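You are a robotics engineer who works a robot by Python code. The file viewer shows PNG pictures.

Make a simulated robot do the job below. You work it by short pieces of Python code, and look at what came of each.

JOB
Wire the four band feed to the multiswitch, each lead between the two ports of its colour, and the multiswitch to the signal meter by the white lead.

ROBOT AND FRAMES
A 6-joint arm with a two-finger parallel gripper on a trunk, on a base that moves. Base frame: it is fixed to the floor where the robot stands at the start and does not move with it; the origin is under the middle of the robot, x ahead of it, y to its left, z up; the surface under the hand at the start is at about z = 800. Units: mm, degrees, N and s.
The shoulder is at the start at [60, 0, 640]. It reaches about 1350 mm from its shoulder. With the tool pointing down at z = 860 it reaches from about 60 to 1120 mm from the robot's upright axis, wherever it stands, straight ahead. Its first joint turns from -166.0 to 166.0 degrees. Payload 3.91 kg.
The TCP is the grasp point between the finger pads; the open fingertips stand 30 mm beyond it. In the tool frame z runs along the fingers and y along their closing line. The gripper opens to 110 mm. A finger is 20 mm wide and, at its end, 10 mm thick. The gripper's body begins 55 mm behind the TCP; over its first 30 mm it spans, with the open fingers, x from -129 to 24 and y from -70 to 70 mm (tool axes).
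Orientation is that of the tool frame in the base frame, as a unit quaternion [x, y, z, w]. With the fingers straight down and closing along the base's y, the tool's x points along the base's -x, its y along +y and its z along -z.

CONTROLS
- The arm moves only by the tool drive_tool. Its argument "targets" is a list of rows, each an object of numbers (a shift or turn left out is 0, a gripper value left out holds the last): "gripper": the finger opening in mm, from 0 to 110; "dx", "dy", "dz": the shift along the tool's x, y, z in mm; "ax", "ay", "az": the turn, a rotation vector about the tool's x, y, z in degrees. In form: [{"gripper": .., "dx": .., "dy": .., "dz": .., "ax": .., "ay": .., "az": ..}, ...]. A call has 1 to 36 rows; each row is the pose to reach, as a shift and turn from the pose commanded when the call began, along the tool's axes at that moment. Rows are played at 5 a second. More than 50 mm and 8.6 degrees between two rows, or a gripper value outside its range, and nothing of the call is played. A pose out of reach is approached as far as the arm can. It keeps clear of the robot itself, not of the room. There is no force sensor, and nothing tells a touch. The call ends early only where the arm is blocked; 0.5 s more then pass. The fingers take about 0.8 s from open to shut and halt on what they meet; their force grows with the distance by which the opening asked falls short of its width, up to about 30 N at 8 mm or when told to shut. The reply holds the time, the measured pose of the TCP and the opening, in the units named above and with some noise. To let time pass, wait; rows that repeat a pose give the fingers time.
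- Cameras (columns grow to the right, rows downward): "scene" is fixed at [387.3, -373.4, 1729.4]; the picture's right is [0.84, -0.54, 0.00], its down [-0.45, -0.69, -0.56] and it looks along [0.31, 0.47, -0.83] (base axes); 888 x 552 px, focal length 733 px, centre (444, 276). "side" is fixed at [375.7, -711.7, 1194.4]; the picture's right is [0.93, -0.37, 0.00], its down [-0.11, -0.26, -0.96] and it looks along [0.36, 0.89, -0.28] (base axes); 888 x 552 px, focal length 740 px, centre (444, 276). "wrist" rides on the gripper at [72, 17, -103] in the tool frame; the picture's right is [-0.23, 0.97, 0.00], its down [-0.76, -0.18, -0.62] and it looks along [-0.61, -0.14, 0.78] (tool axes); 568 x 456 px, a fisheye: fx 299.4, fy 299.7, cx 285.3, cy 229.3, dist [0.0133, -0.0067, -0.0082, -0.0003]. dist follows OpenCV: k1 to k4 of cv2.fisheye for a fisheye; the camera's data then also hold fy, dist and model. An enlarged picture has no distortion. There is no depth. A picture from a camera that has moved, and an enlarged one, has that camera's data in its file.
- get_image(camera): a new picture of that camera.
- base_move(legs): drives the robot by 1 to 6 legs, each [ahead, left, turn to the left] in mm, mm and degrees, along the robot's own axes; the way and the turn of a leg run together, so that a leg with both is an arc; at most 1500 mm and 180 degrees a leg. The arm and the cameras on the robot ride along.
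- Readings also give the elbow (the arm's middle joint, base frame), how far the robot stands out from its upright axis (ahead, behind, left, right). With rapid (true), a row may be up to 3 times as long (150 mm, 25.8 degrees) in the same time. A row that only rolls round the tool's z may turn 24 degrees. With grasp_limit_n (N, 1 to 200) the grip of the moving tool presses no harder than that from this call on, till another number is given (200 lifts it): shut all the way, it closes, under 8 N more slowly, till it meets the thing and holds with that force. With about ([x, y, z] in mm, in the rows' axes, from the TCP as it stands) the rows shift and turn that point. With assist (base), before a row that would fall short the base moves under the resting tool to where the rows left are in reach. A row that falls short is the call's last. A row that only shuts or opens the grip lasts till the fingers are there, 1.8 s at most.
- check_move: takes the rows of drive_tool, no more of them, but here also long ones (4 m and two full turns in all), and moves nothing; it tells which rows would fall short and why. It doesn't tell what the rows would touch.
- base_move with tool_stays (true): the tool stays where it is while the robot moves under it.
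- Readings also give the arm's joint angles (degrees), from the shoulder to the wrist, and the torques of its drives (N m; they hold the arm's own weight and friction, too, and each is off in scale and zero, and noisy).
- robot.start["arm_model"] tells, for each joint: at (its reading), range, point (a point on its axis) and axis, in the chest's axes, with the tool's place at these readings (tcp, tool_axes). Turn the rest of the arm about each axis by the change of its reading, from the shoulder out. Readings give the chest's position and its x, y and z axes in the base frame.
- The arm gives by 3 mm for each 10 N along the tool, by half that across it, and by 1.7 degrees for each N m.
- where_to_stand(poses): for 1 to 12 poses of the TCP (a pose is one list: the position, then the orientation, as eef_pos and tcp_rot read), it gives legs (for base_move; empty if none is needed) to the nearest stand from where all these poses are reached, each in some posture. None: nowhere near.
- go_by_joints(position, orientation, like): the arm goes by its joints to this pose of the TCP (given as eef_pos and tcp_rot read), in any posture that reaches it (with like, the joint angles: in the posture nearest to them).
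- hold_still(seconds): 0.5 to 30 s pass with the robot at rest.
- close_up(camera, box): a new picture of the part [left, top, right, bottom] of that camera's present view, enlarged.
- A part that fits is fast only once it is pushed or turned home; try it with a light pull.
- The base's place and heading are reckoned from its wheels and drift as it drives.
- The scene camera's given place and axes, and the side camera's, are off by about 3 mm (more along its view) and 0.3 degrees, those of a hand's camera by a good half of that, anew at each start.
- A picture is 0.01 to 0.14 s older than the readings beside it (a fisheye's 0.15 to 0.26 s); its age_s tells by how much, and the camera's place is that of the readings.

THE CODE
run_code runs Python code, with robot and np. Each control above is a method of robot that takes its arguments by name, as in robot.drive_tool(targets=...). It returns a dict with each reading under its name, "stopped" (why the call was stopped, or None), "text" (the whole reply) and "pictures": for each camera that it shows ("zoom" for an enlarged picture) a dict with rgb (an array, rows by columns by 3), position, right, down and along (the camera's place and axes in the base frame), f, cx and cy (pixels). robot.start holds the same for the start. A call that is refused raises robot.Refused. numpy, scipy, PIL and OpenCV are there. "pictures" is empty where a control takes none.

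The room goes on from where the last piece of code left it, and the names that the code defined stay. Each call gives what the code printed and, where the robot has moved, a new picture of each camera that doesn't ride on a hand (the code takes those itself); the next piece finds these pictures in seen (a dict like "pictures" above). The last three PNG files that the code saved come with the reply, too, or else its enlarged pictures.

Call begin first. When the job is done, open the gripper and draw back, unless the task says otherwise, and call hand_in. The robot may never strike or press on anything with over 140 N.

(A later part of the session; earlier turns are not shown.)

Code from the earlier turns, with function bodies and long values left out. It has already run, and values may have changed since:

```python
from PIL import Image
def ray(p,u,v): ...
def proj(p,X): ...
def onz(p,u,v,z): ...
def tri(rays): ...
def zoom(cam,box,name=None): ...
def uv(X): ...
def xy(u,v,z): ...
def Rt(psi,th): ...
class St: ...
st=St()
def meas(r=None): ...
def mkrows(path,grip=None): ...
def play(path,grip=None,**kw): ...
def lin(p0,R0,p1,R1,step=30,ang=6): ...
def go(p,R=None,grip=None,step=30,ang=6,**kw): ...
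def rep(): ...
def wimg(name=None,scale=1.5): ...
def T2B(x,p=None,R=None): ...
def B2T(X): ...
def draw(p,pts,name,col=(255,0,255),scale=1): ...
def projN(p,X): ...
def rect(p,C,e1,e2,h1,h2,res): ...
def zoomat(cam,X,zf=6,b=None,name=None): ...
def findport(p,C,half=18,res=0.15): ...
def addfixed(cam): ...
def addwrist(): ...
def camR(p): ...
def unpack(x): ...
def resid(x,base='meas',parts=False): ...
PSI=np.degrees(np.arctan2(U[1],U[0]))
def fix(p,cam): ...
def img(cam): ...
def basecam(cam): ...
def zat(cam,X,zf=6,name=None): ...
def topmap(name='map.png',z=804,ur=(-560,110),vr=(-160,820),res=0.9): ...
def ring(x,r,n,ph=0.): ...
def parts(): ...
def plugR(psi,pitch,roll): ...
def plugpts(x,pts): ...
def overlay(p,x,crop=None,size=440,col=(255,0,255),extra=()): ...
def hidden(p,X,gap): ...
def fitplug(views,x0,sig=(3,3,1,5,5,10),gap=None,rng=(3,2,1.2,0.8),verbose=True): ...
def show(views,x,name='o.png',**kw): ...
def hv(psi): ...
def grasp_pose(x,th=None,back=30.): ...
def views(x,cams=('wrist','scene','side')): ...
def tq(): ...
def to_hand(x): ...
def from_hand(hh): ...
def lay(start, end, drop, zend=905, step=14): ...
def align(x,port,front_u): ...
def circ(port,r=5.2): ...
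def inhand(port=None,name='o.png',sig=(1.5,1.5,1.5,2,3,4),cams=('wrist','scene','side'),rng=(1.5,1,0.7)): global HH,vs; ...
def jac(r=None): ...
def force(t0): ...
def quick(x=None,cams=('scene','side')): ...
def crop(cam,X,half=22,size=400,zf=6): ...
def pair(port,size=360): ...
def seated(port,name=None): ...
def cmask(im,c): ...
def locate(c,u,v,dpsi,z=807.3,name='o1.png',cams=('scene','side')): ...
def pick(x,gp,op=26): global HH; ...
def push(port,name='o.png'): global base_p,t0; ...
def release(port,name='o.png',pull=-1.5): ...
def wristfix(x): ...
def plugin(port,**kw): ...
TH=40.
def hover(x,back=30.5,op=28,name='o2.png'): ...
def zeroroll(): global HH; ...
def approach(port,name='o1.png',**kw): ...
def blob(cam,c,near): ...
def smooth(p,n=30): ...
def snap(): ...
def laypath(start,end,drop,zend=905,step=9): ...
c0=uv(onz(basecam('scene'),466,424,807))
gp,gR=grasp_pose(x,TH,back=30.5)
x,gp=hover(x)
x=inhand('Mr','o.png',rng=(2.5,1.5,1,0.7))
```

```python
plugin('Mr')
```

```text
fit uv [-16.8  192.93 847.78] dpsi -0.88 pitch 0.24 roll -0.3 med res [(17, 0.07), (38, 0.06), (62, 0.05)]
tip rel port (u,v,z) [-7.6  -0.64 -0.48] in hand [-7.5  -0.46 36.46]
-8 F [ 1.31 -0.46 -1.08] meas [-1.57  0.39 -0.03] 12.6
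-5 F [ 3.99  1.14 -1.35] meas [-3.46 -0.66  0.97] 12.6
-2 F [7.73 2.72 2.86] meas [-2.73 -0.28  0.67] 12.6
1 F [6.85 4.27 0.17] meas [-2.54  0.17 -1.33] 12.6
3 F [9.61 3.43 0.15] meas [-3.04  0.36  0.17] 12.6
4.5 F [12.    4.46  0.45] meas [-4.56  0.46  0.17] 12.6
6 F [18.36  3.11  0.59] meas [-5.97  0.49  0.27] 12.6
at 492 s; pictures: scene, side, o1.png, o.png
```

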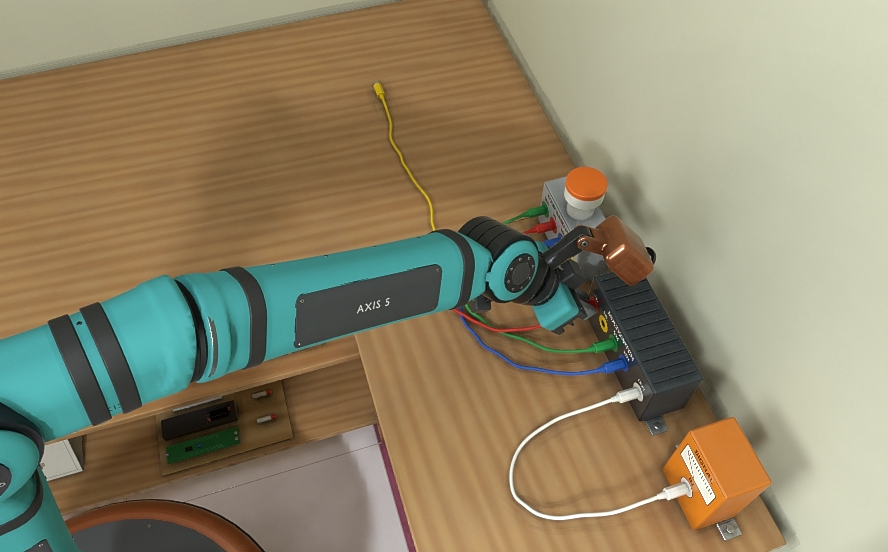

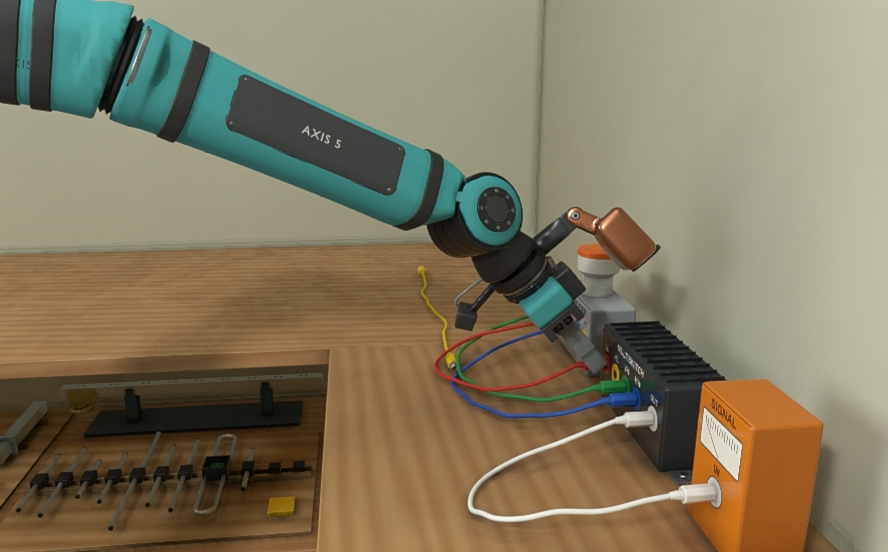

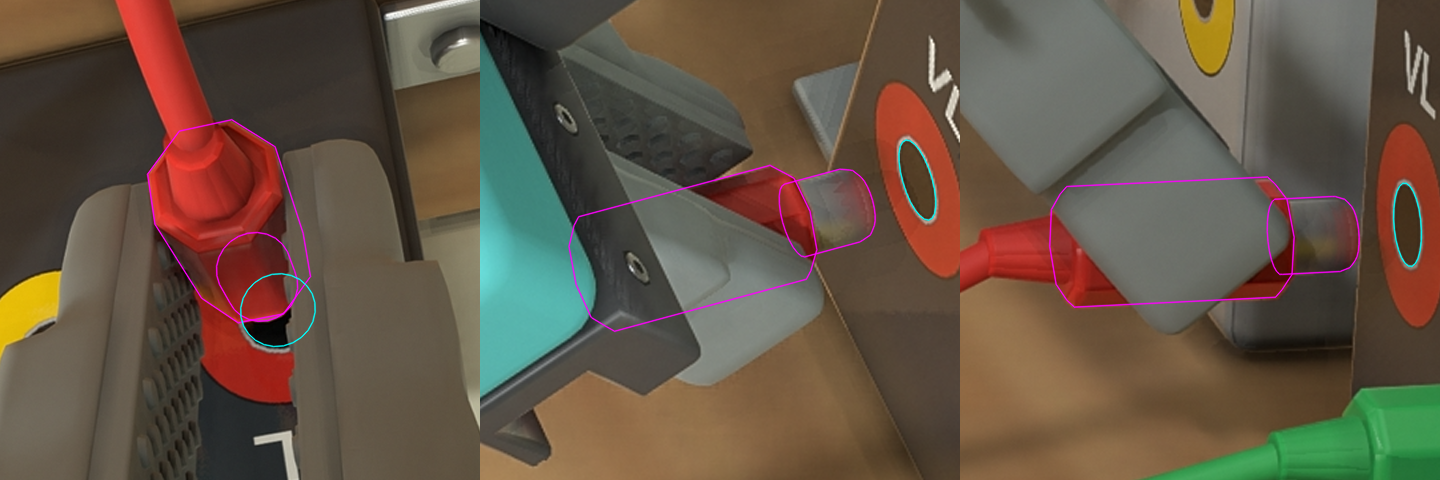

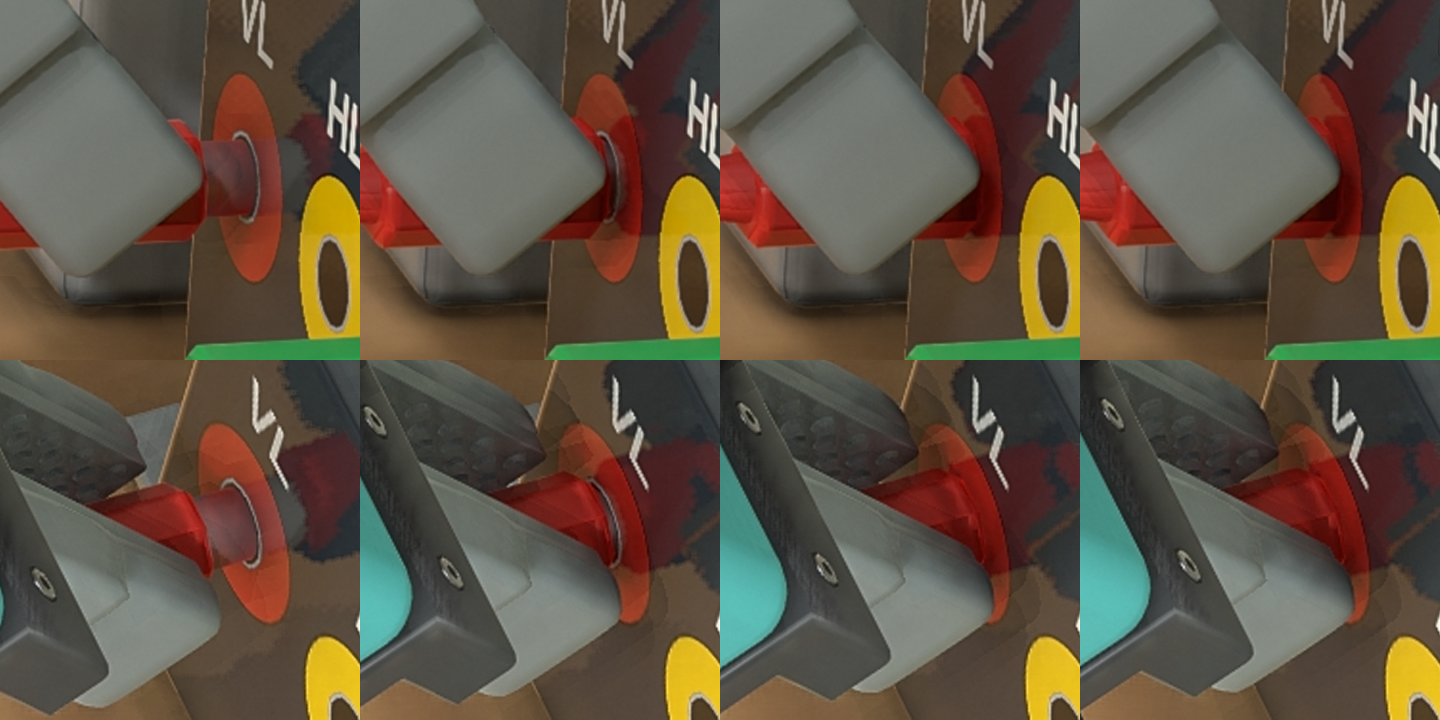

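```python
release('Mr','o3.png')
go(xy(-200,-100,1050),step=30)
x=locate('y',-166,757,90)
a=zat('scene',xy(-167,325,807),6)['rgb'];b=zat('side',xy(-167,325,807),6)['rgb'];Image.fromarray(np.hstack([a[:,100:788],b[:,100:788]])).save('z1.png')
gp,gR=grasp_pose(x,TH,back=30.5)
print(robot.check_move(targets=mkrows([(xy(-200,450,1000),Rt(PSI+40,TH)),(gp+[0,0,100],gR),(gp,gR),(xy(-230,830,860),Rt(PSI+100,TH))]))['text'])
```

```text
0.3 F [0.75 3.5  0.26] meas [-0.46  0.44 -0.03] 12.6
-1.5 F [-3.89  4.27  0.03] meas [ 1.24  0.41 -0.13] 12.6
4.5 F [10.8   3.56 -0.52] meas [-4.56  0.46  0.07] 12.6
0.7 F [3.65 1.99 0.46] meas [-0.83  0.34  0.07] 12.6
Mr front [ 0.14 -0.27  0.2 ] yaw -0.3 pitch 0.3 roll -11.6
fit uv [-165.87  769.11  807.  ] dpsi 89.88 pitch -2.21 roll -10.0 med res [(102, 0.05), (71, 0.17)]
every row is in reach
at 503 s; pictures: scene, side, o3.png, o1.png, z1.png
```

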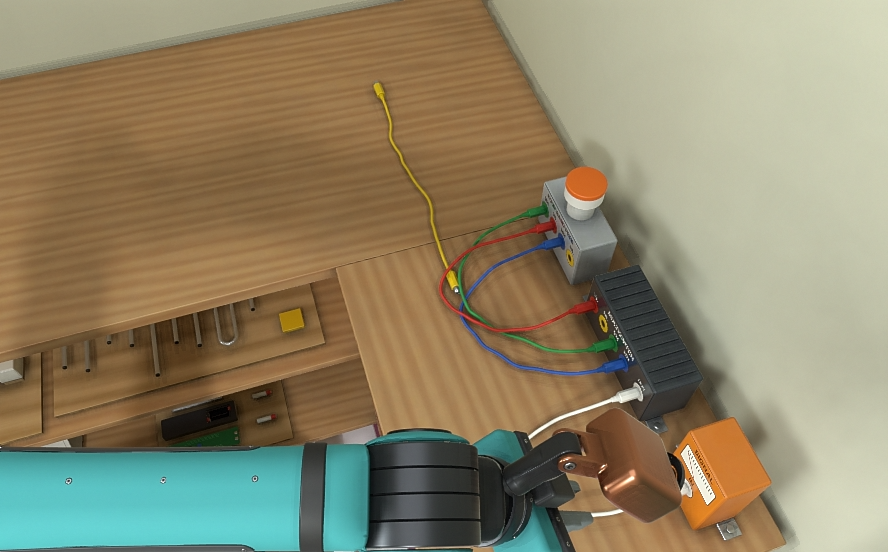

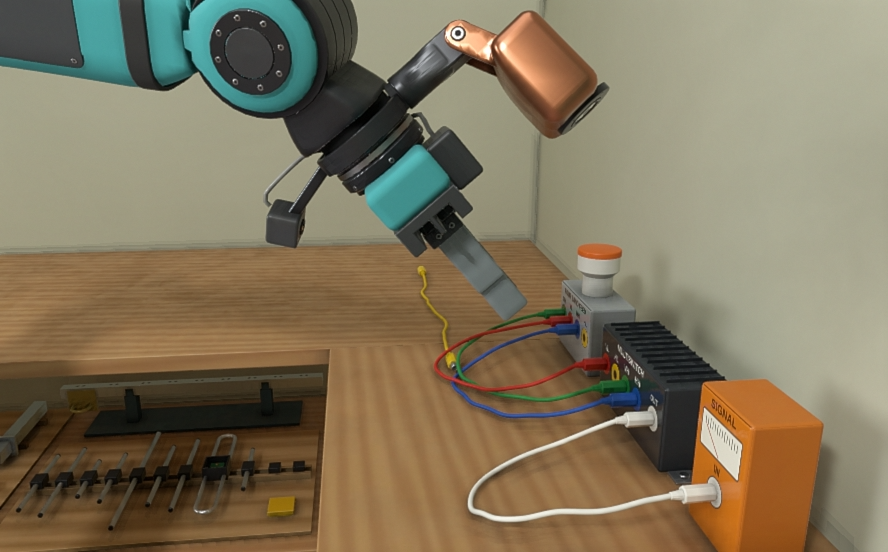

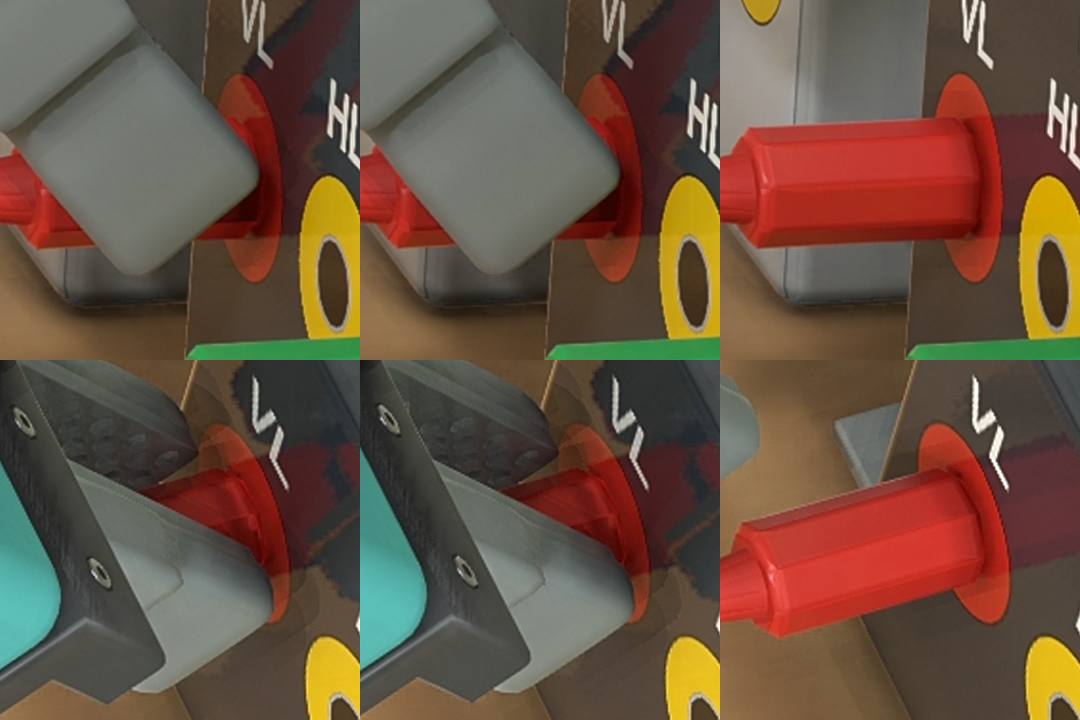

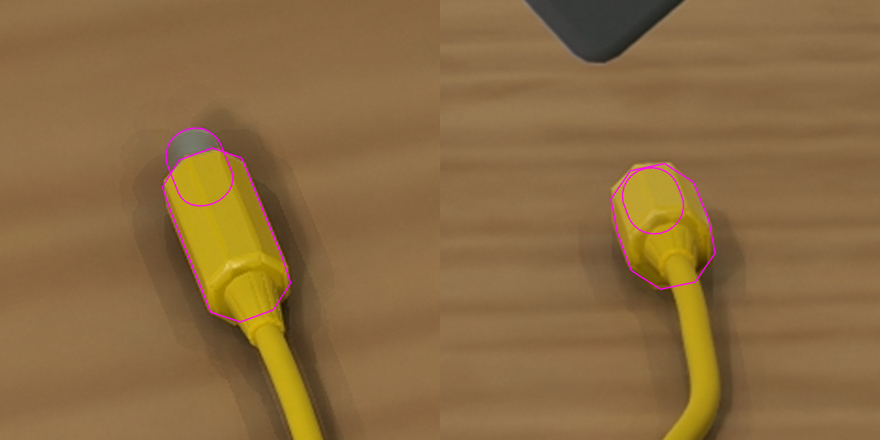

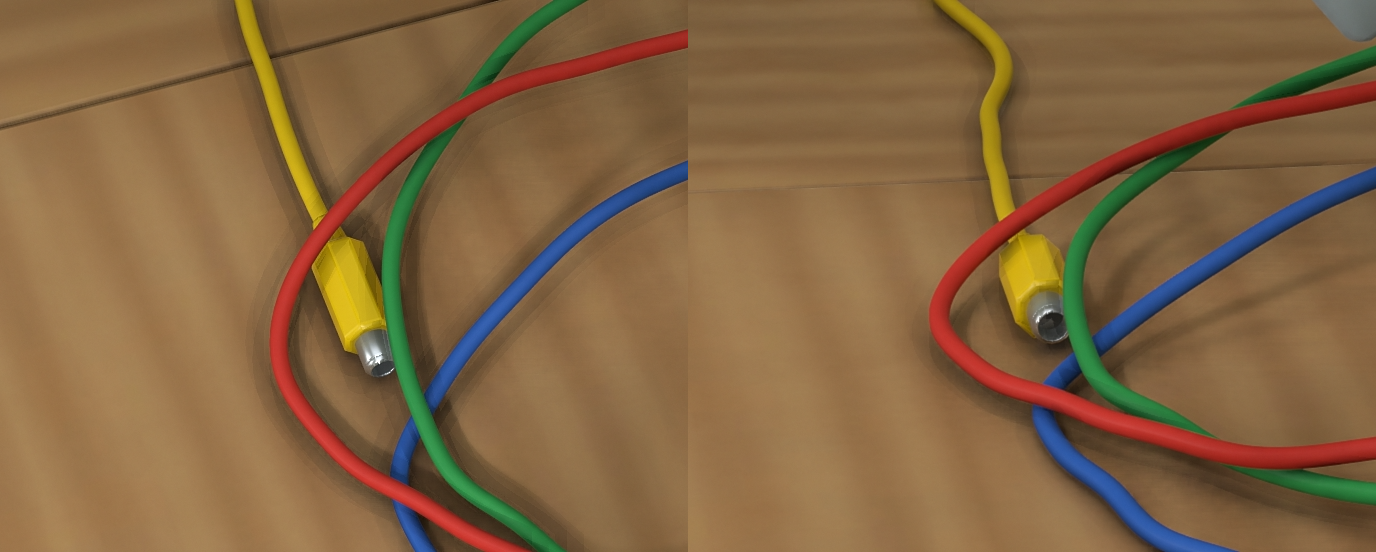

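```python
go(xy(-200,450,1000),Rt(PSI+40,TH))
x[5]=0
x,gp=hover(x)
pick(x,gp)
sh=[]
for t in[(-172,765,860),(-180,790,865),(-195,835,875)]:
    go(xy(*t),step=5);sh.append(crop('scene',xy(-167,340,807),half=80,size=420,zf=4))
Image.fromarray(np.hstack(sh)).save('o.png');rep()
```

```text
fit uv [-164.99  769.    806.53] dpsi 90.61 pitch -2.77 roll -0.1 med res [(81, 0.08)]
side shift -0.8840242144979066 dz -0.47118014043303447
t 515.2 uv [-166.04  739.61  829.7 ] err [-0.69  1.22 -0.51] rot err [-0.19  0.16 -0.18] gap 12.6 q [-29.1, 27.8, 0.0, 82.9, 39.5, 46.2, -67.8]
t 522.4 uv [-195.55  837.1   873.  ] err [ 0.02  2.17 -2.  ] rot err [-0.2   0.29 -0.04] gap 12.5 q [-34.9, 31.9, 0.0, 71.5, 33.2, 48.9, -55.9]
at 522 s; pictures: scene, side, o2.png, o.png
```

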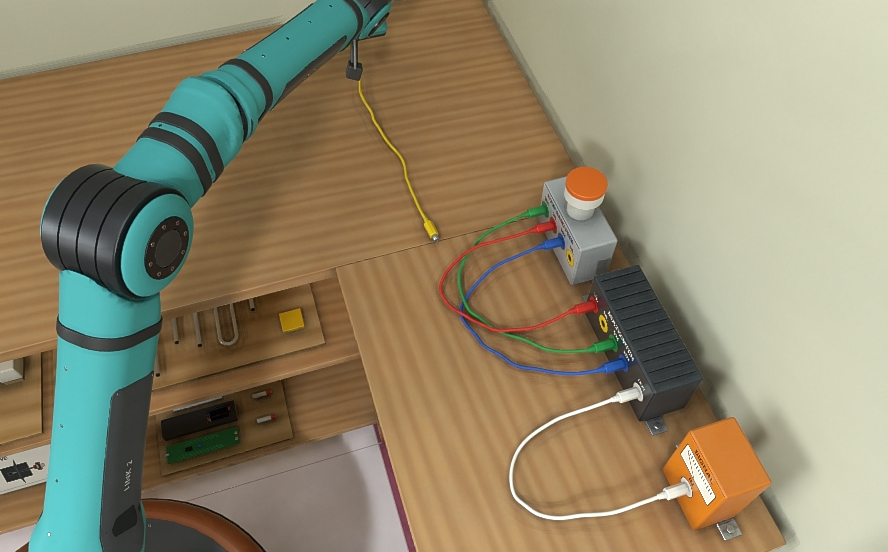

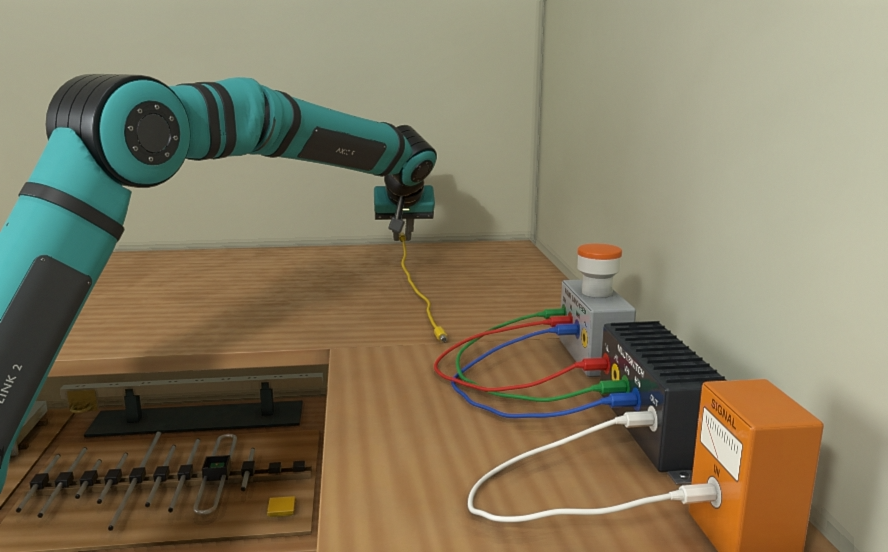

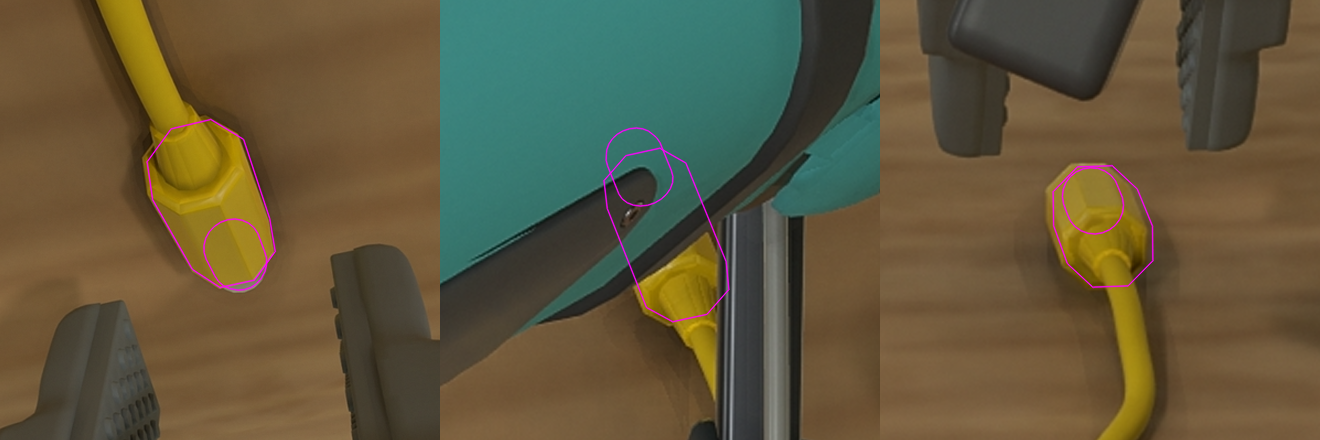

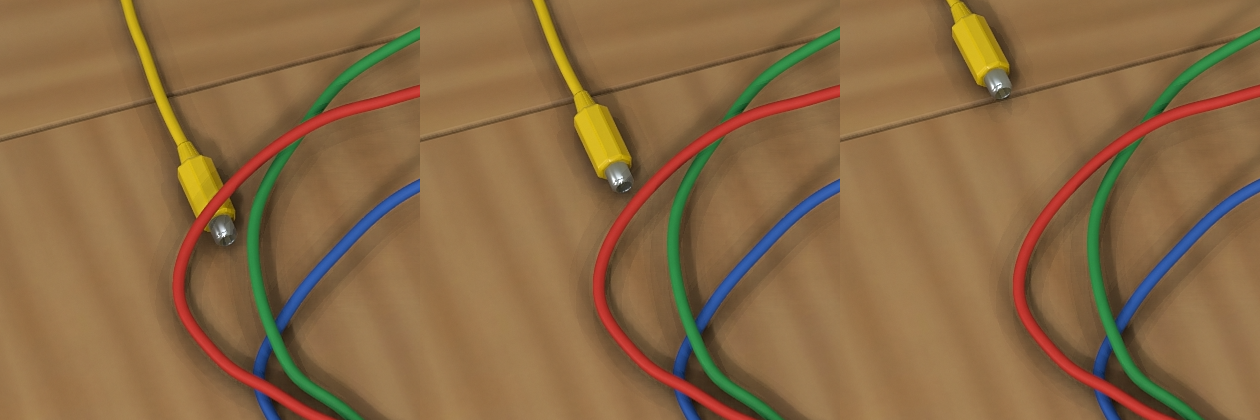

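```python
go(xy(-195,810,1020),Rt(PSI+85,TH),step=12,ang=4)
go(xy(-185,720,1170),Rt(PSI+60,TH),step=12,ang=4)
go(xy(-170,600,1255),Rt(PSI+25,TH),step=10,ang=4)
go(xy(-155,520,1295),Rt(PSI,TH),step=8,ang=3);st.last=robot.hold_still(seconds=6);rep()
```

```text
t 541.6 uv [-156.62  522.22 1295.  ] err [-0.99  2.56  0.  ] rot err [-0.11 -0.11 -0.16] gap 12.5 q [-31.1, 16.8, 0.0, 49.6, -27.9, 84.1, 41.8]
at 542 s; pictures: scene, side
```

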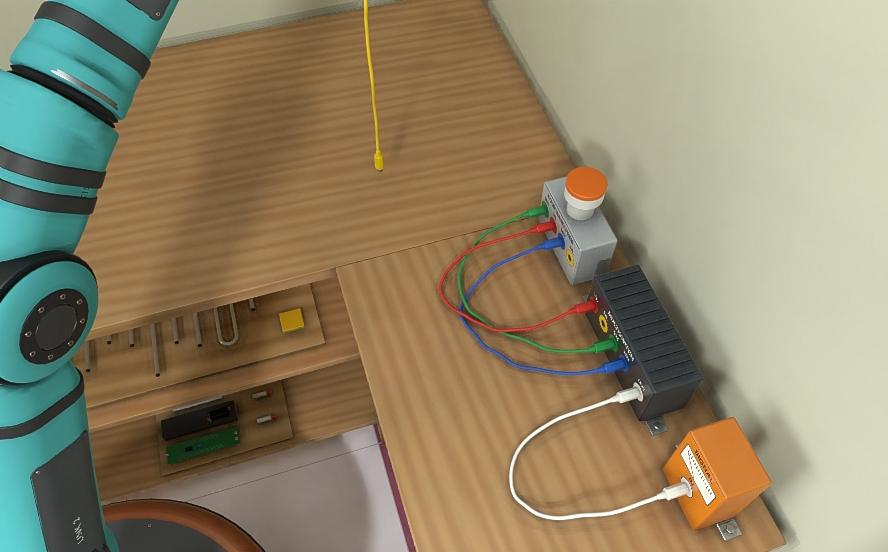

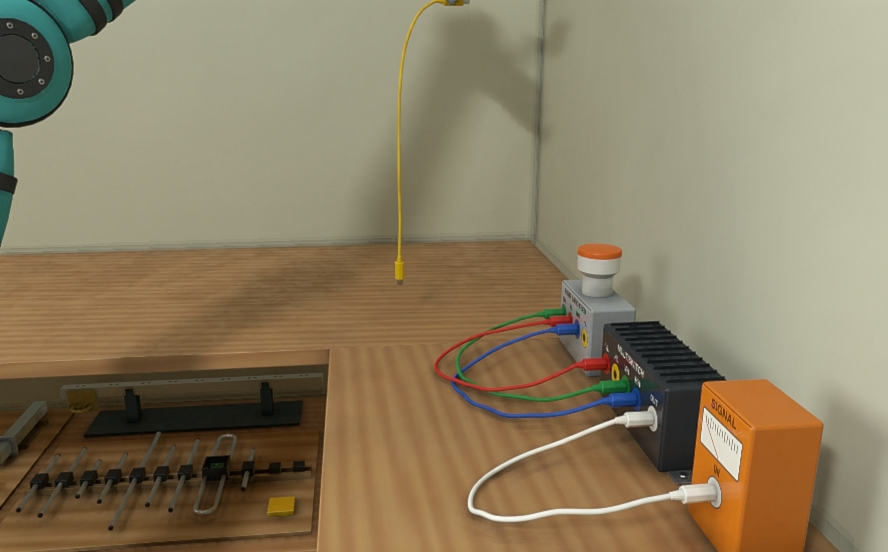

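```python
tipX,e=tri([ray(basecam('scene'),380,170),ray(basecam('side'),399.5,285)]);print(uv(tipX),e,st.p[2]-tipX[2])
smooth(xy(-155,520,800+st.p[2]-tipX[2]+3),10);sh=[]
for t in[(-150,470,1215),(-140,400,1175),(-120,300,1095),(-100,210,1000),(-85,165,935),(-75,161,900)]:
    go(xy(*t),step=8)
    if t[1]<450: sh.append(snap())
Image.fromarray(np.hstack(sh)).save('o3.png');st.last=robot.hold_still(seconds=0.7);rep();zeroroll()
x=inhand('My','o.png',rng=(2.5,1.5,1,0.7))
```

```text
[-221.96  526.92  852.24] [0.37, 0.37] 442.7564526280896
t 561.8 uv [-75.63 161.79 901.4 ] err [-0.41  0.92  1.4 ] rot err [ 0.05 -0.02 -0.24] gap 12.5 q [0.6, 1.6, 0.0, 111.4, -19.4, 29.2, 28.5]
fit uv [-45.81 161.1  878.07] dpsi -0.76 pitch -0.08 roll -0.5 med res [(15, 0.15), (36, 0.08), (58, 0.05)]
tip rel port (u,v,z) [-36.61  -0.45  29.76] in hand [-8.26  0.1  35.57]
at 562 s; pictures: scene, side, o3.png, o.png
```

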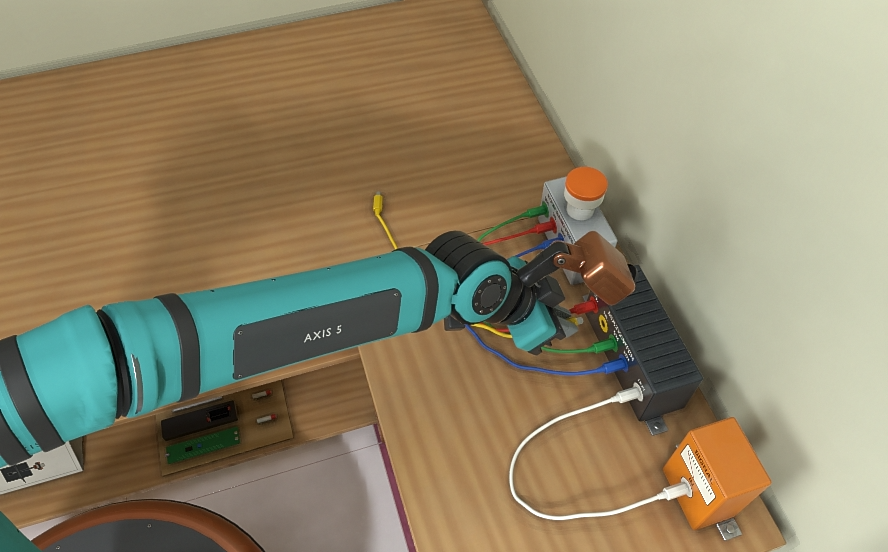

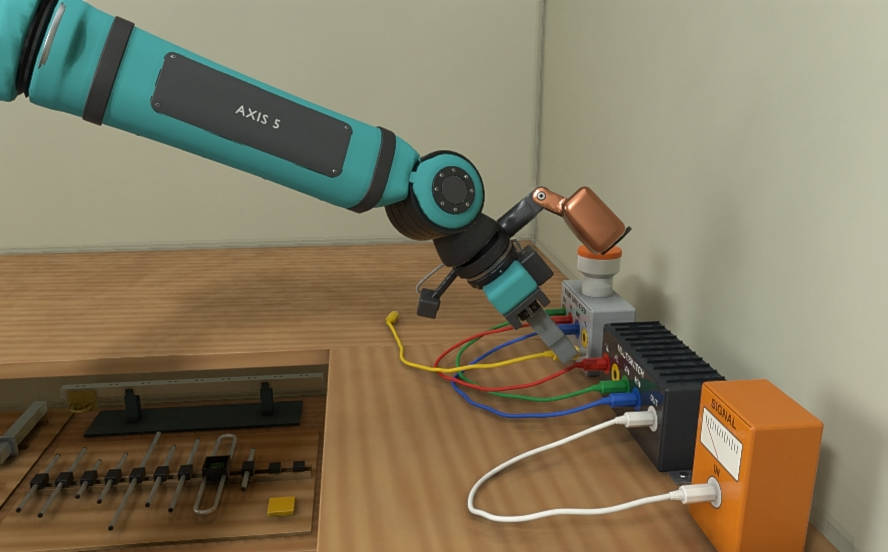

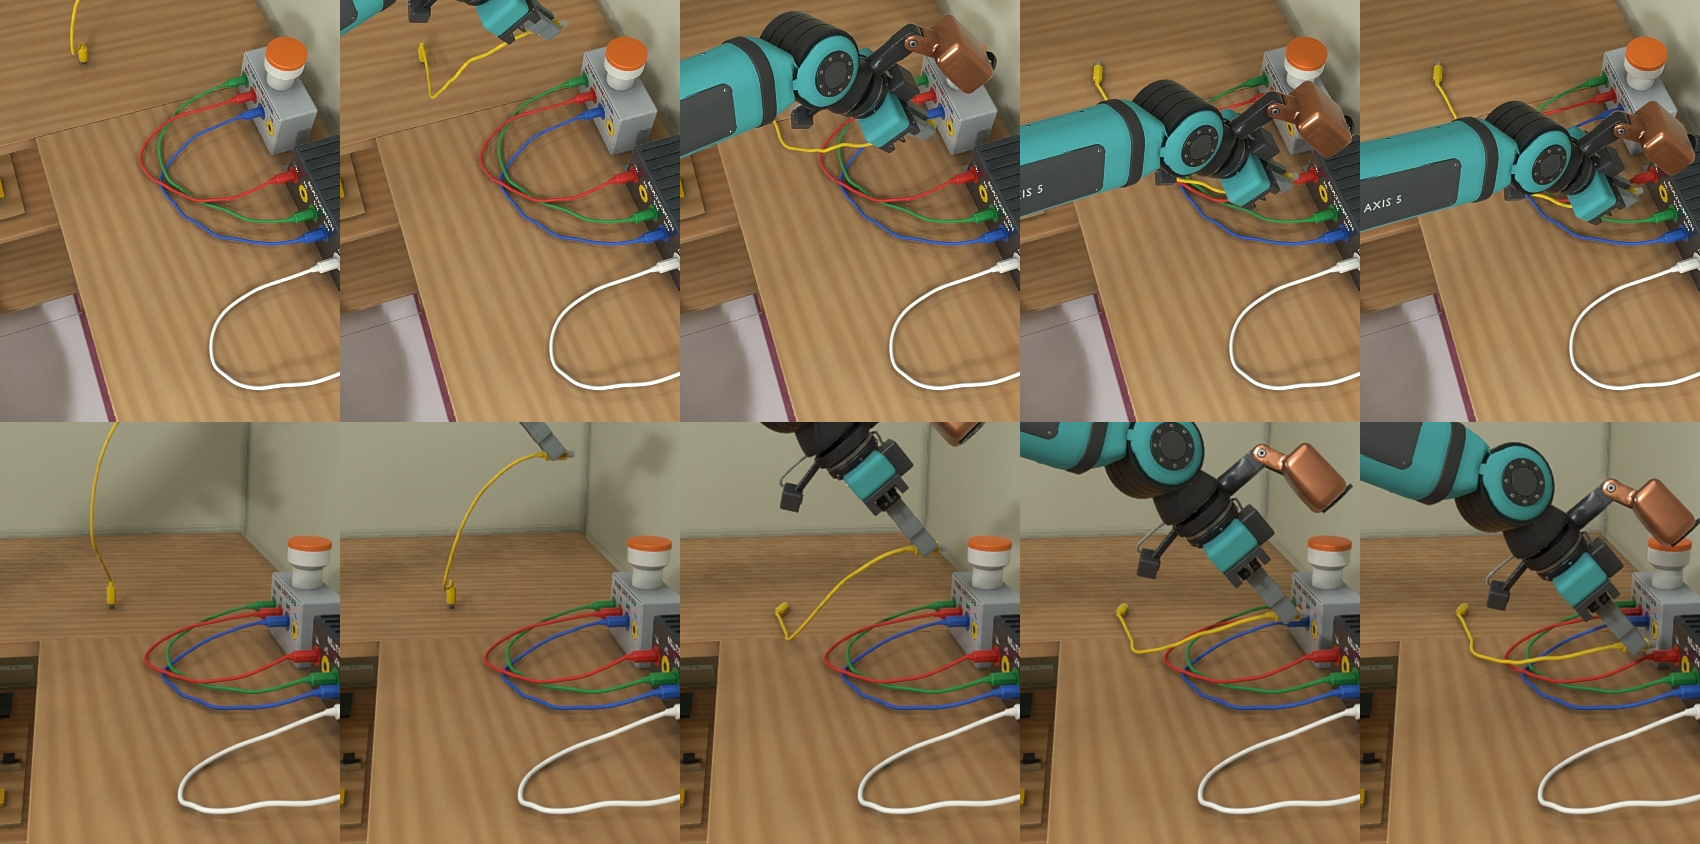

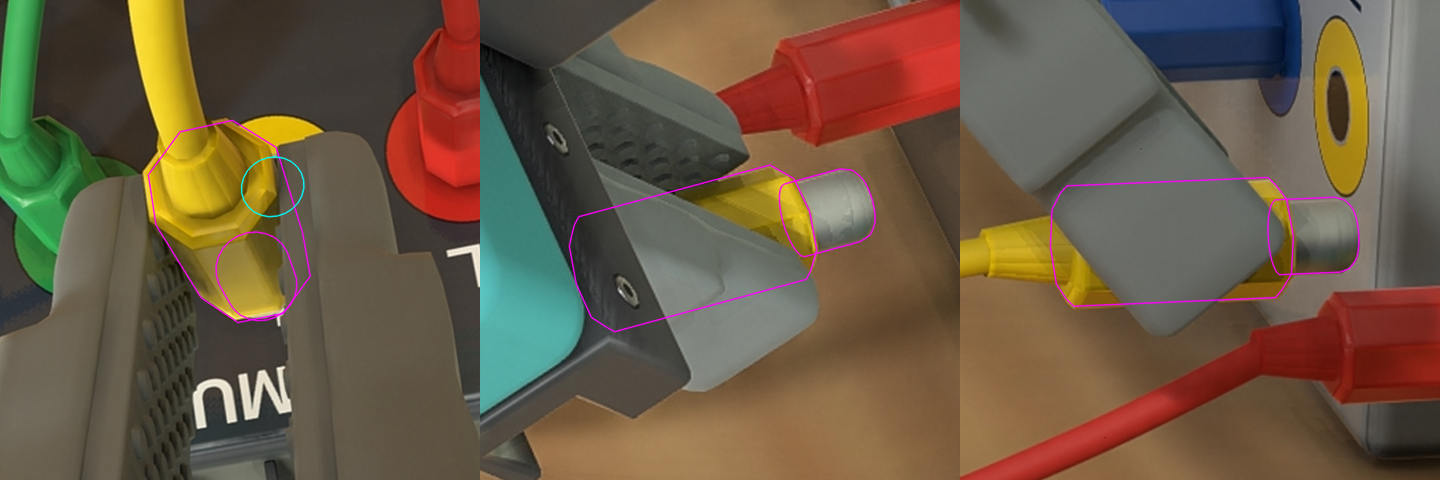

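```python
plugin('My')
```

```text
fit uv [-17.13 161.67 847.91] dpsi 2.07 pitch -0.69 roll 0.2 med res [(18, 0.12), (34, 0.11), (56, 0.1)]
tip rel port (u,v,z) [-7.94  0.57 -0.49] in hand [-7.92  0.34 35.78]
-8 F [ 1.26 -1.58  0.59] meas [-1.88  2.15 -1.02] 12.5
-5 F [ 4.89 -1.64  0.18] meas [-2.49  0.2  -0.42] 12.5
-2 F [ 7.26 -1.33  1.15] meas [-3.74 -0.16 -0.22] 12.5
1 F [8.12 0.34 0.51] meas [-2.87  0.88  0.08] 12.5
3 F [9.53 0.37 0.32] meas [-3.36  1.8   0.48] 12.5
4.5 F [14.22  0.16  0.75] meas [-4.74  1.73  0.58] 12.5
6 F [18.22  1.5   1.9 ] meas [-6.04  1.78  0.78] 12.5
at 571 s; pictures: scene, side, o1.png, o.png
```

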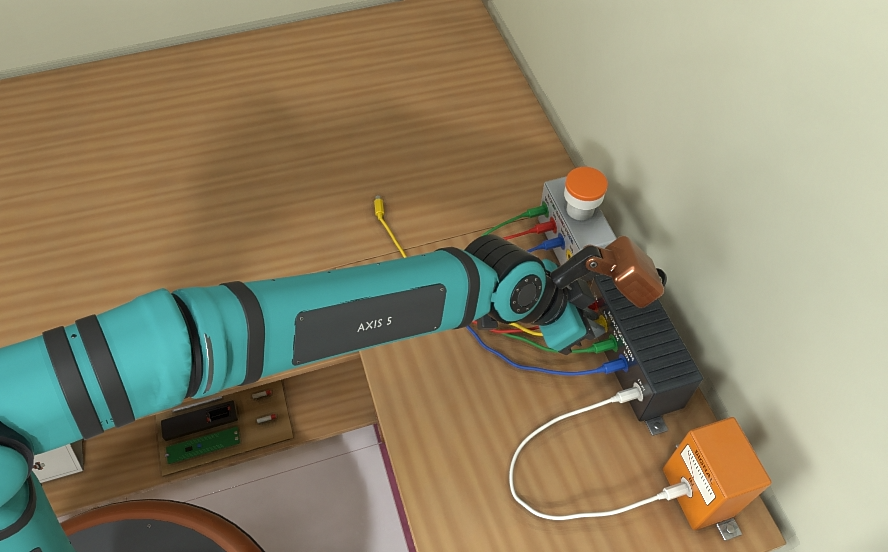

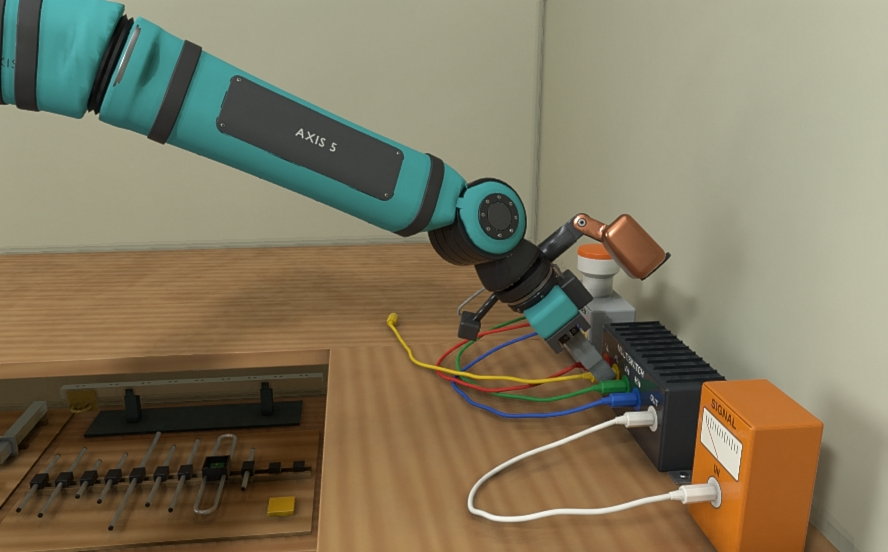

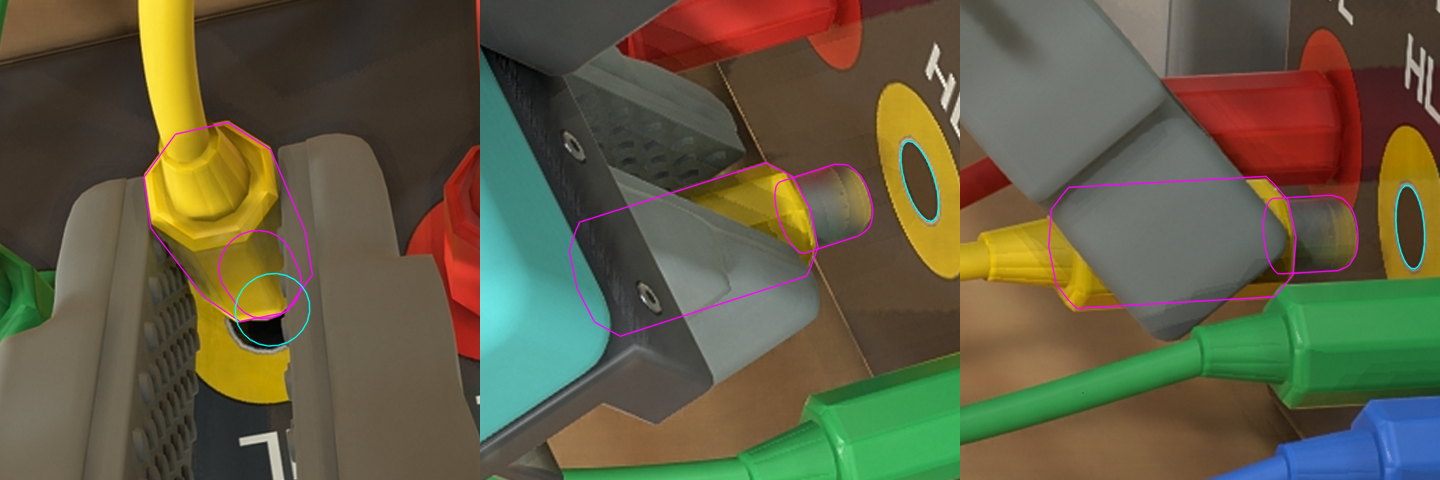

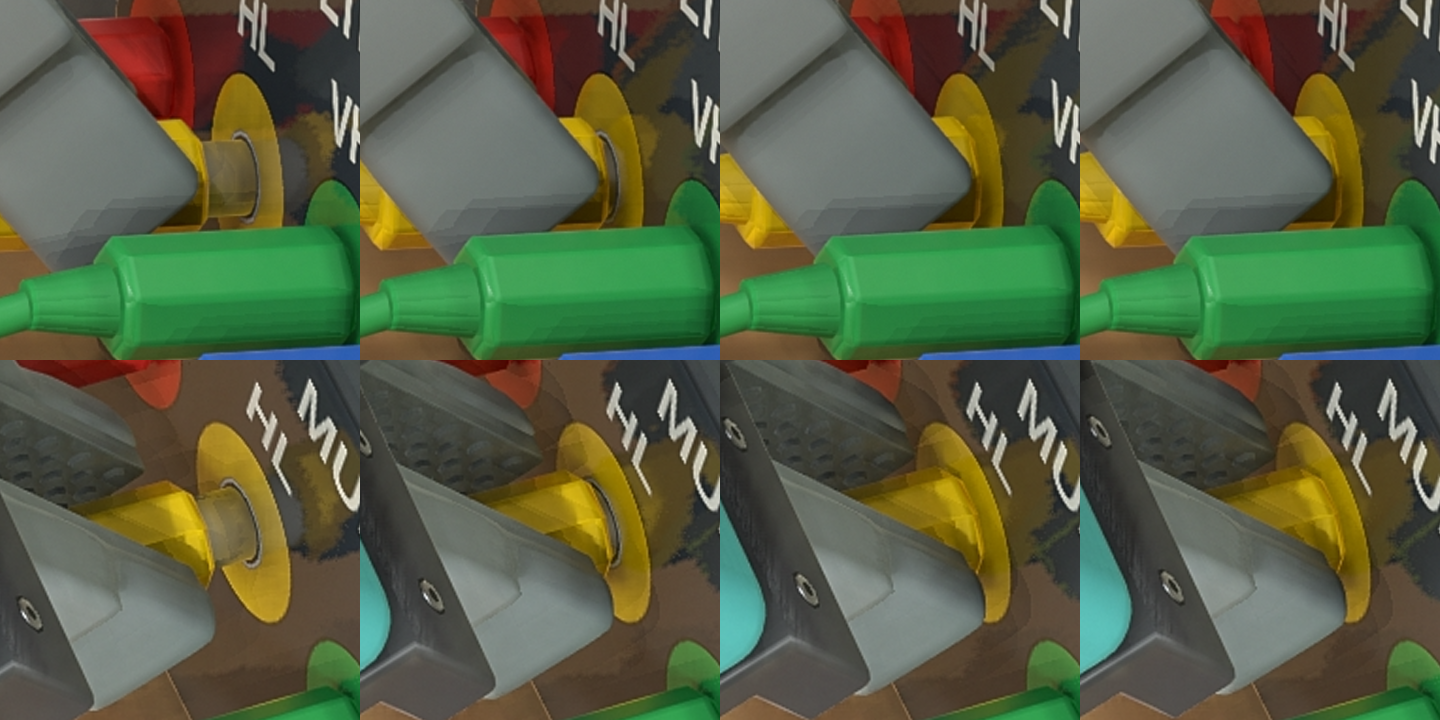

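```python
release('My','o3.png')
go(xy(-150,100,980),step=20)
c0=uv(onz(basecam('scene'),379,207,807));print(c0)
x=locate('y',c0[0],c0[1],85)
```

```text
0.3 F [2.91 1.1  1.85] meas [-0.63  1.71  0.48] 12.5
-1.5 F [-3.77 -0.81  2.48] meas [1.07 1.68 0.28] 12.5
4.5 F [15.45 -0.4   1.53] meas [-4.74  1.73  0.68] 12.5
0.7 F [2.58 0.87 0.91] meas [-1.03  1.71  0.48] 12.5
My front [-0.18 -0.47  0.81] yaw -1.7 pitch 1.2 roll -16.3
[-236.33  490.88  807.  ]
fit uv [-234.11  503.08  807.01] dpsi 80.30 pitch -2.00 roll -8.4 med res [(107, 0.06), (68, 0.16)]
at 579 s; pictures: scene, side, o3.png, o1.png
```

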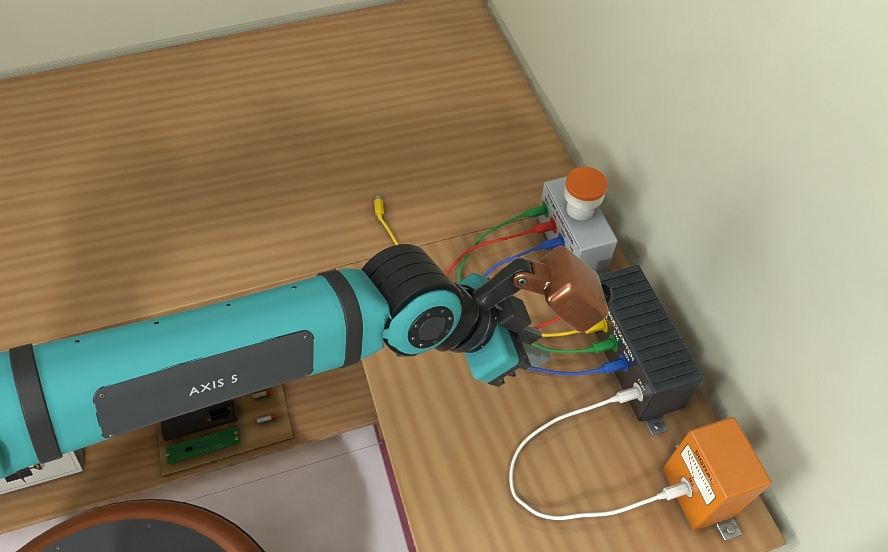

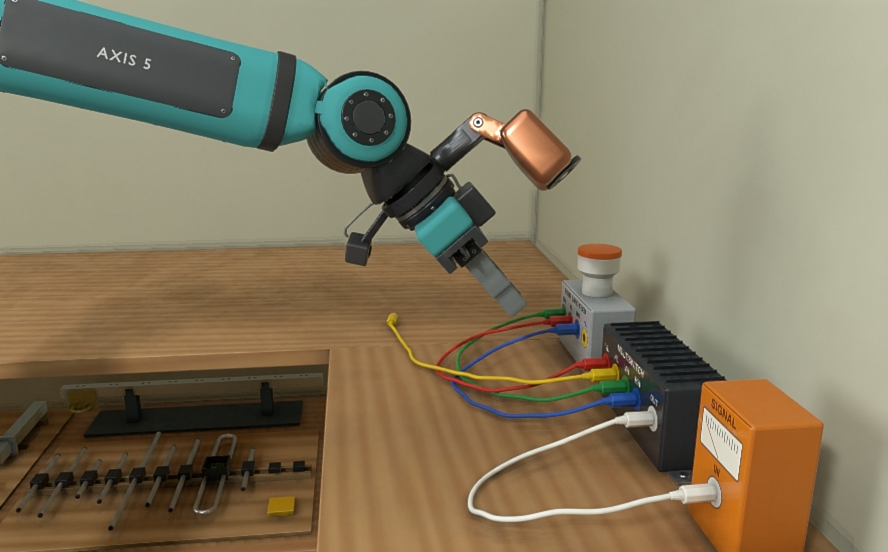

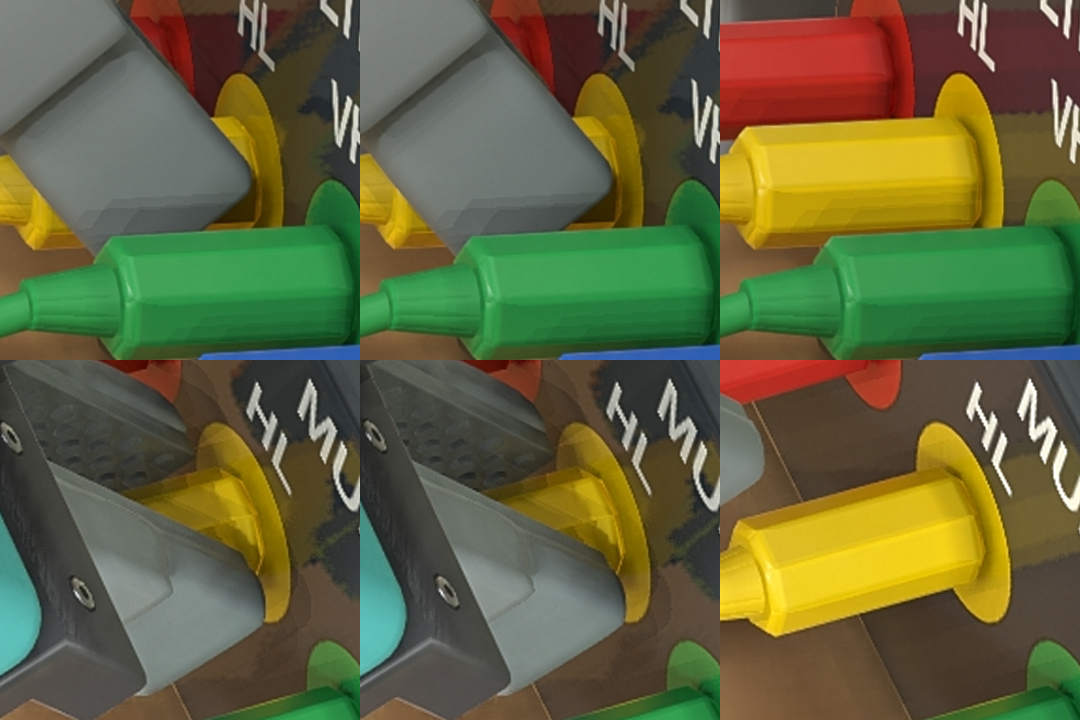

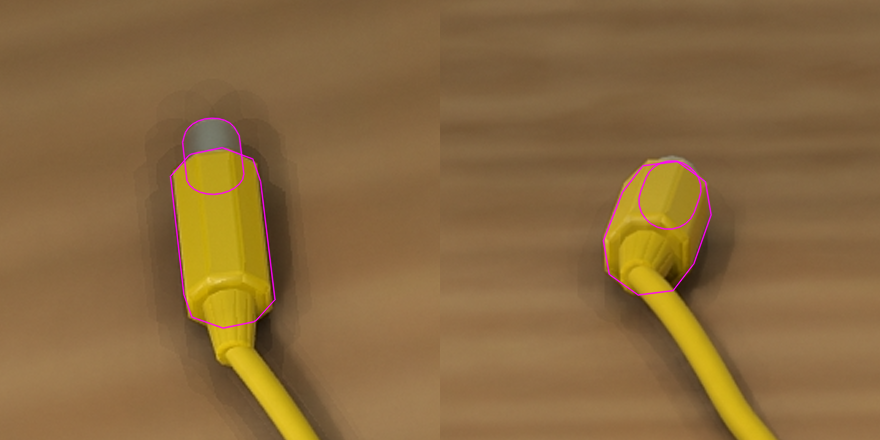

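```python
x[5]=0
go(xy(-200,350,980),Rt(PSI+40,TH))
x,gp=hover(x)
pick(x,gp)
go(xy(-215,430,890),Rt(PSI+45,TH),step=9,ang=4)
go(xy(-165,350,915),Rt(PSI+10,TH),step=9,ang=4)
go(xy(-100,285,915),Rt(PSI,TH),step=9,ang=4)
go(xy(-75,278,898),step=8);st.last=robot.hold_still(seconds=0.7);rep();zeroroll()
x=inhand('Fy','o.png',rng=(2.5,1.5,1,0.7))
p,R=align(x,'Fy',6);print('housing low point',uv(p+R.apply([-95,-30,-49.4])))
```

```text
fit uv [-232.48  501.94  806.37] dpsi 79.98 pitch -1.68 roll -1.1 med res [(87, 0.09)]
side shift -1.7986869428960823 dz -0.6482539922435535
t 589.0 uv [-237.53  474.18  830.8 ] err [0.33 1.43 0.59] rot err [-0.29  0.02 -0.22] gap 12.5 q [-17.5, 6.4, 0.0, 113.6, 46.6, 40.6, -78.8]
t 600.2 uv [-75.39 280.   898.6 ] err [0.14 2.03 0.6 ] rot err [-0.19 -0.1   0.05] gap 12.4 q [-9.9, 5.4, 0.0, 107.4, -29.9, 33.4, 45.2]
fit uv [-46.54 279.14 875.4 ] dpsi 2.49 pitch -0.97 roll -0.8 med res [(20, 0.16), (34, 0.09), (60, 0.1)]
tip rel port (u,v,z) [-37.35   1.08  26.94] in hand [-7.27  1.14 35.6 ]
housing low point [ 15.14 246.85 969.99]
at 600 s; pictures: scene, side, o2.png, o.png
```

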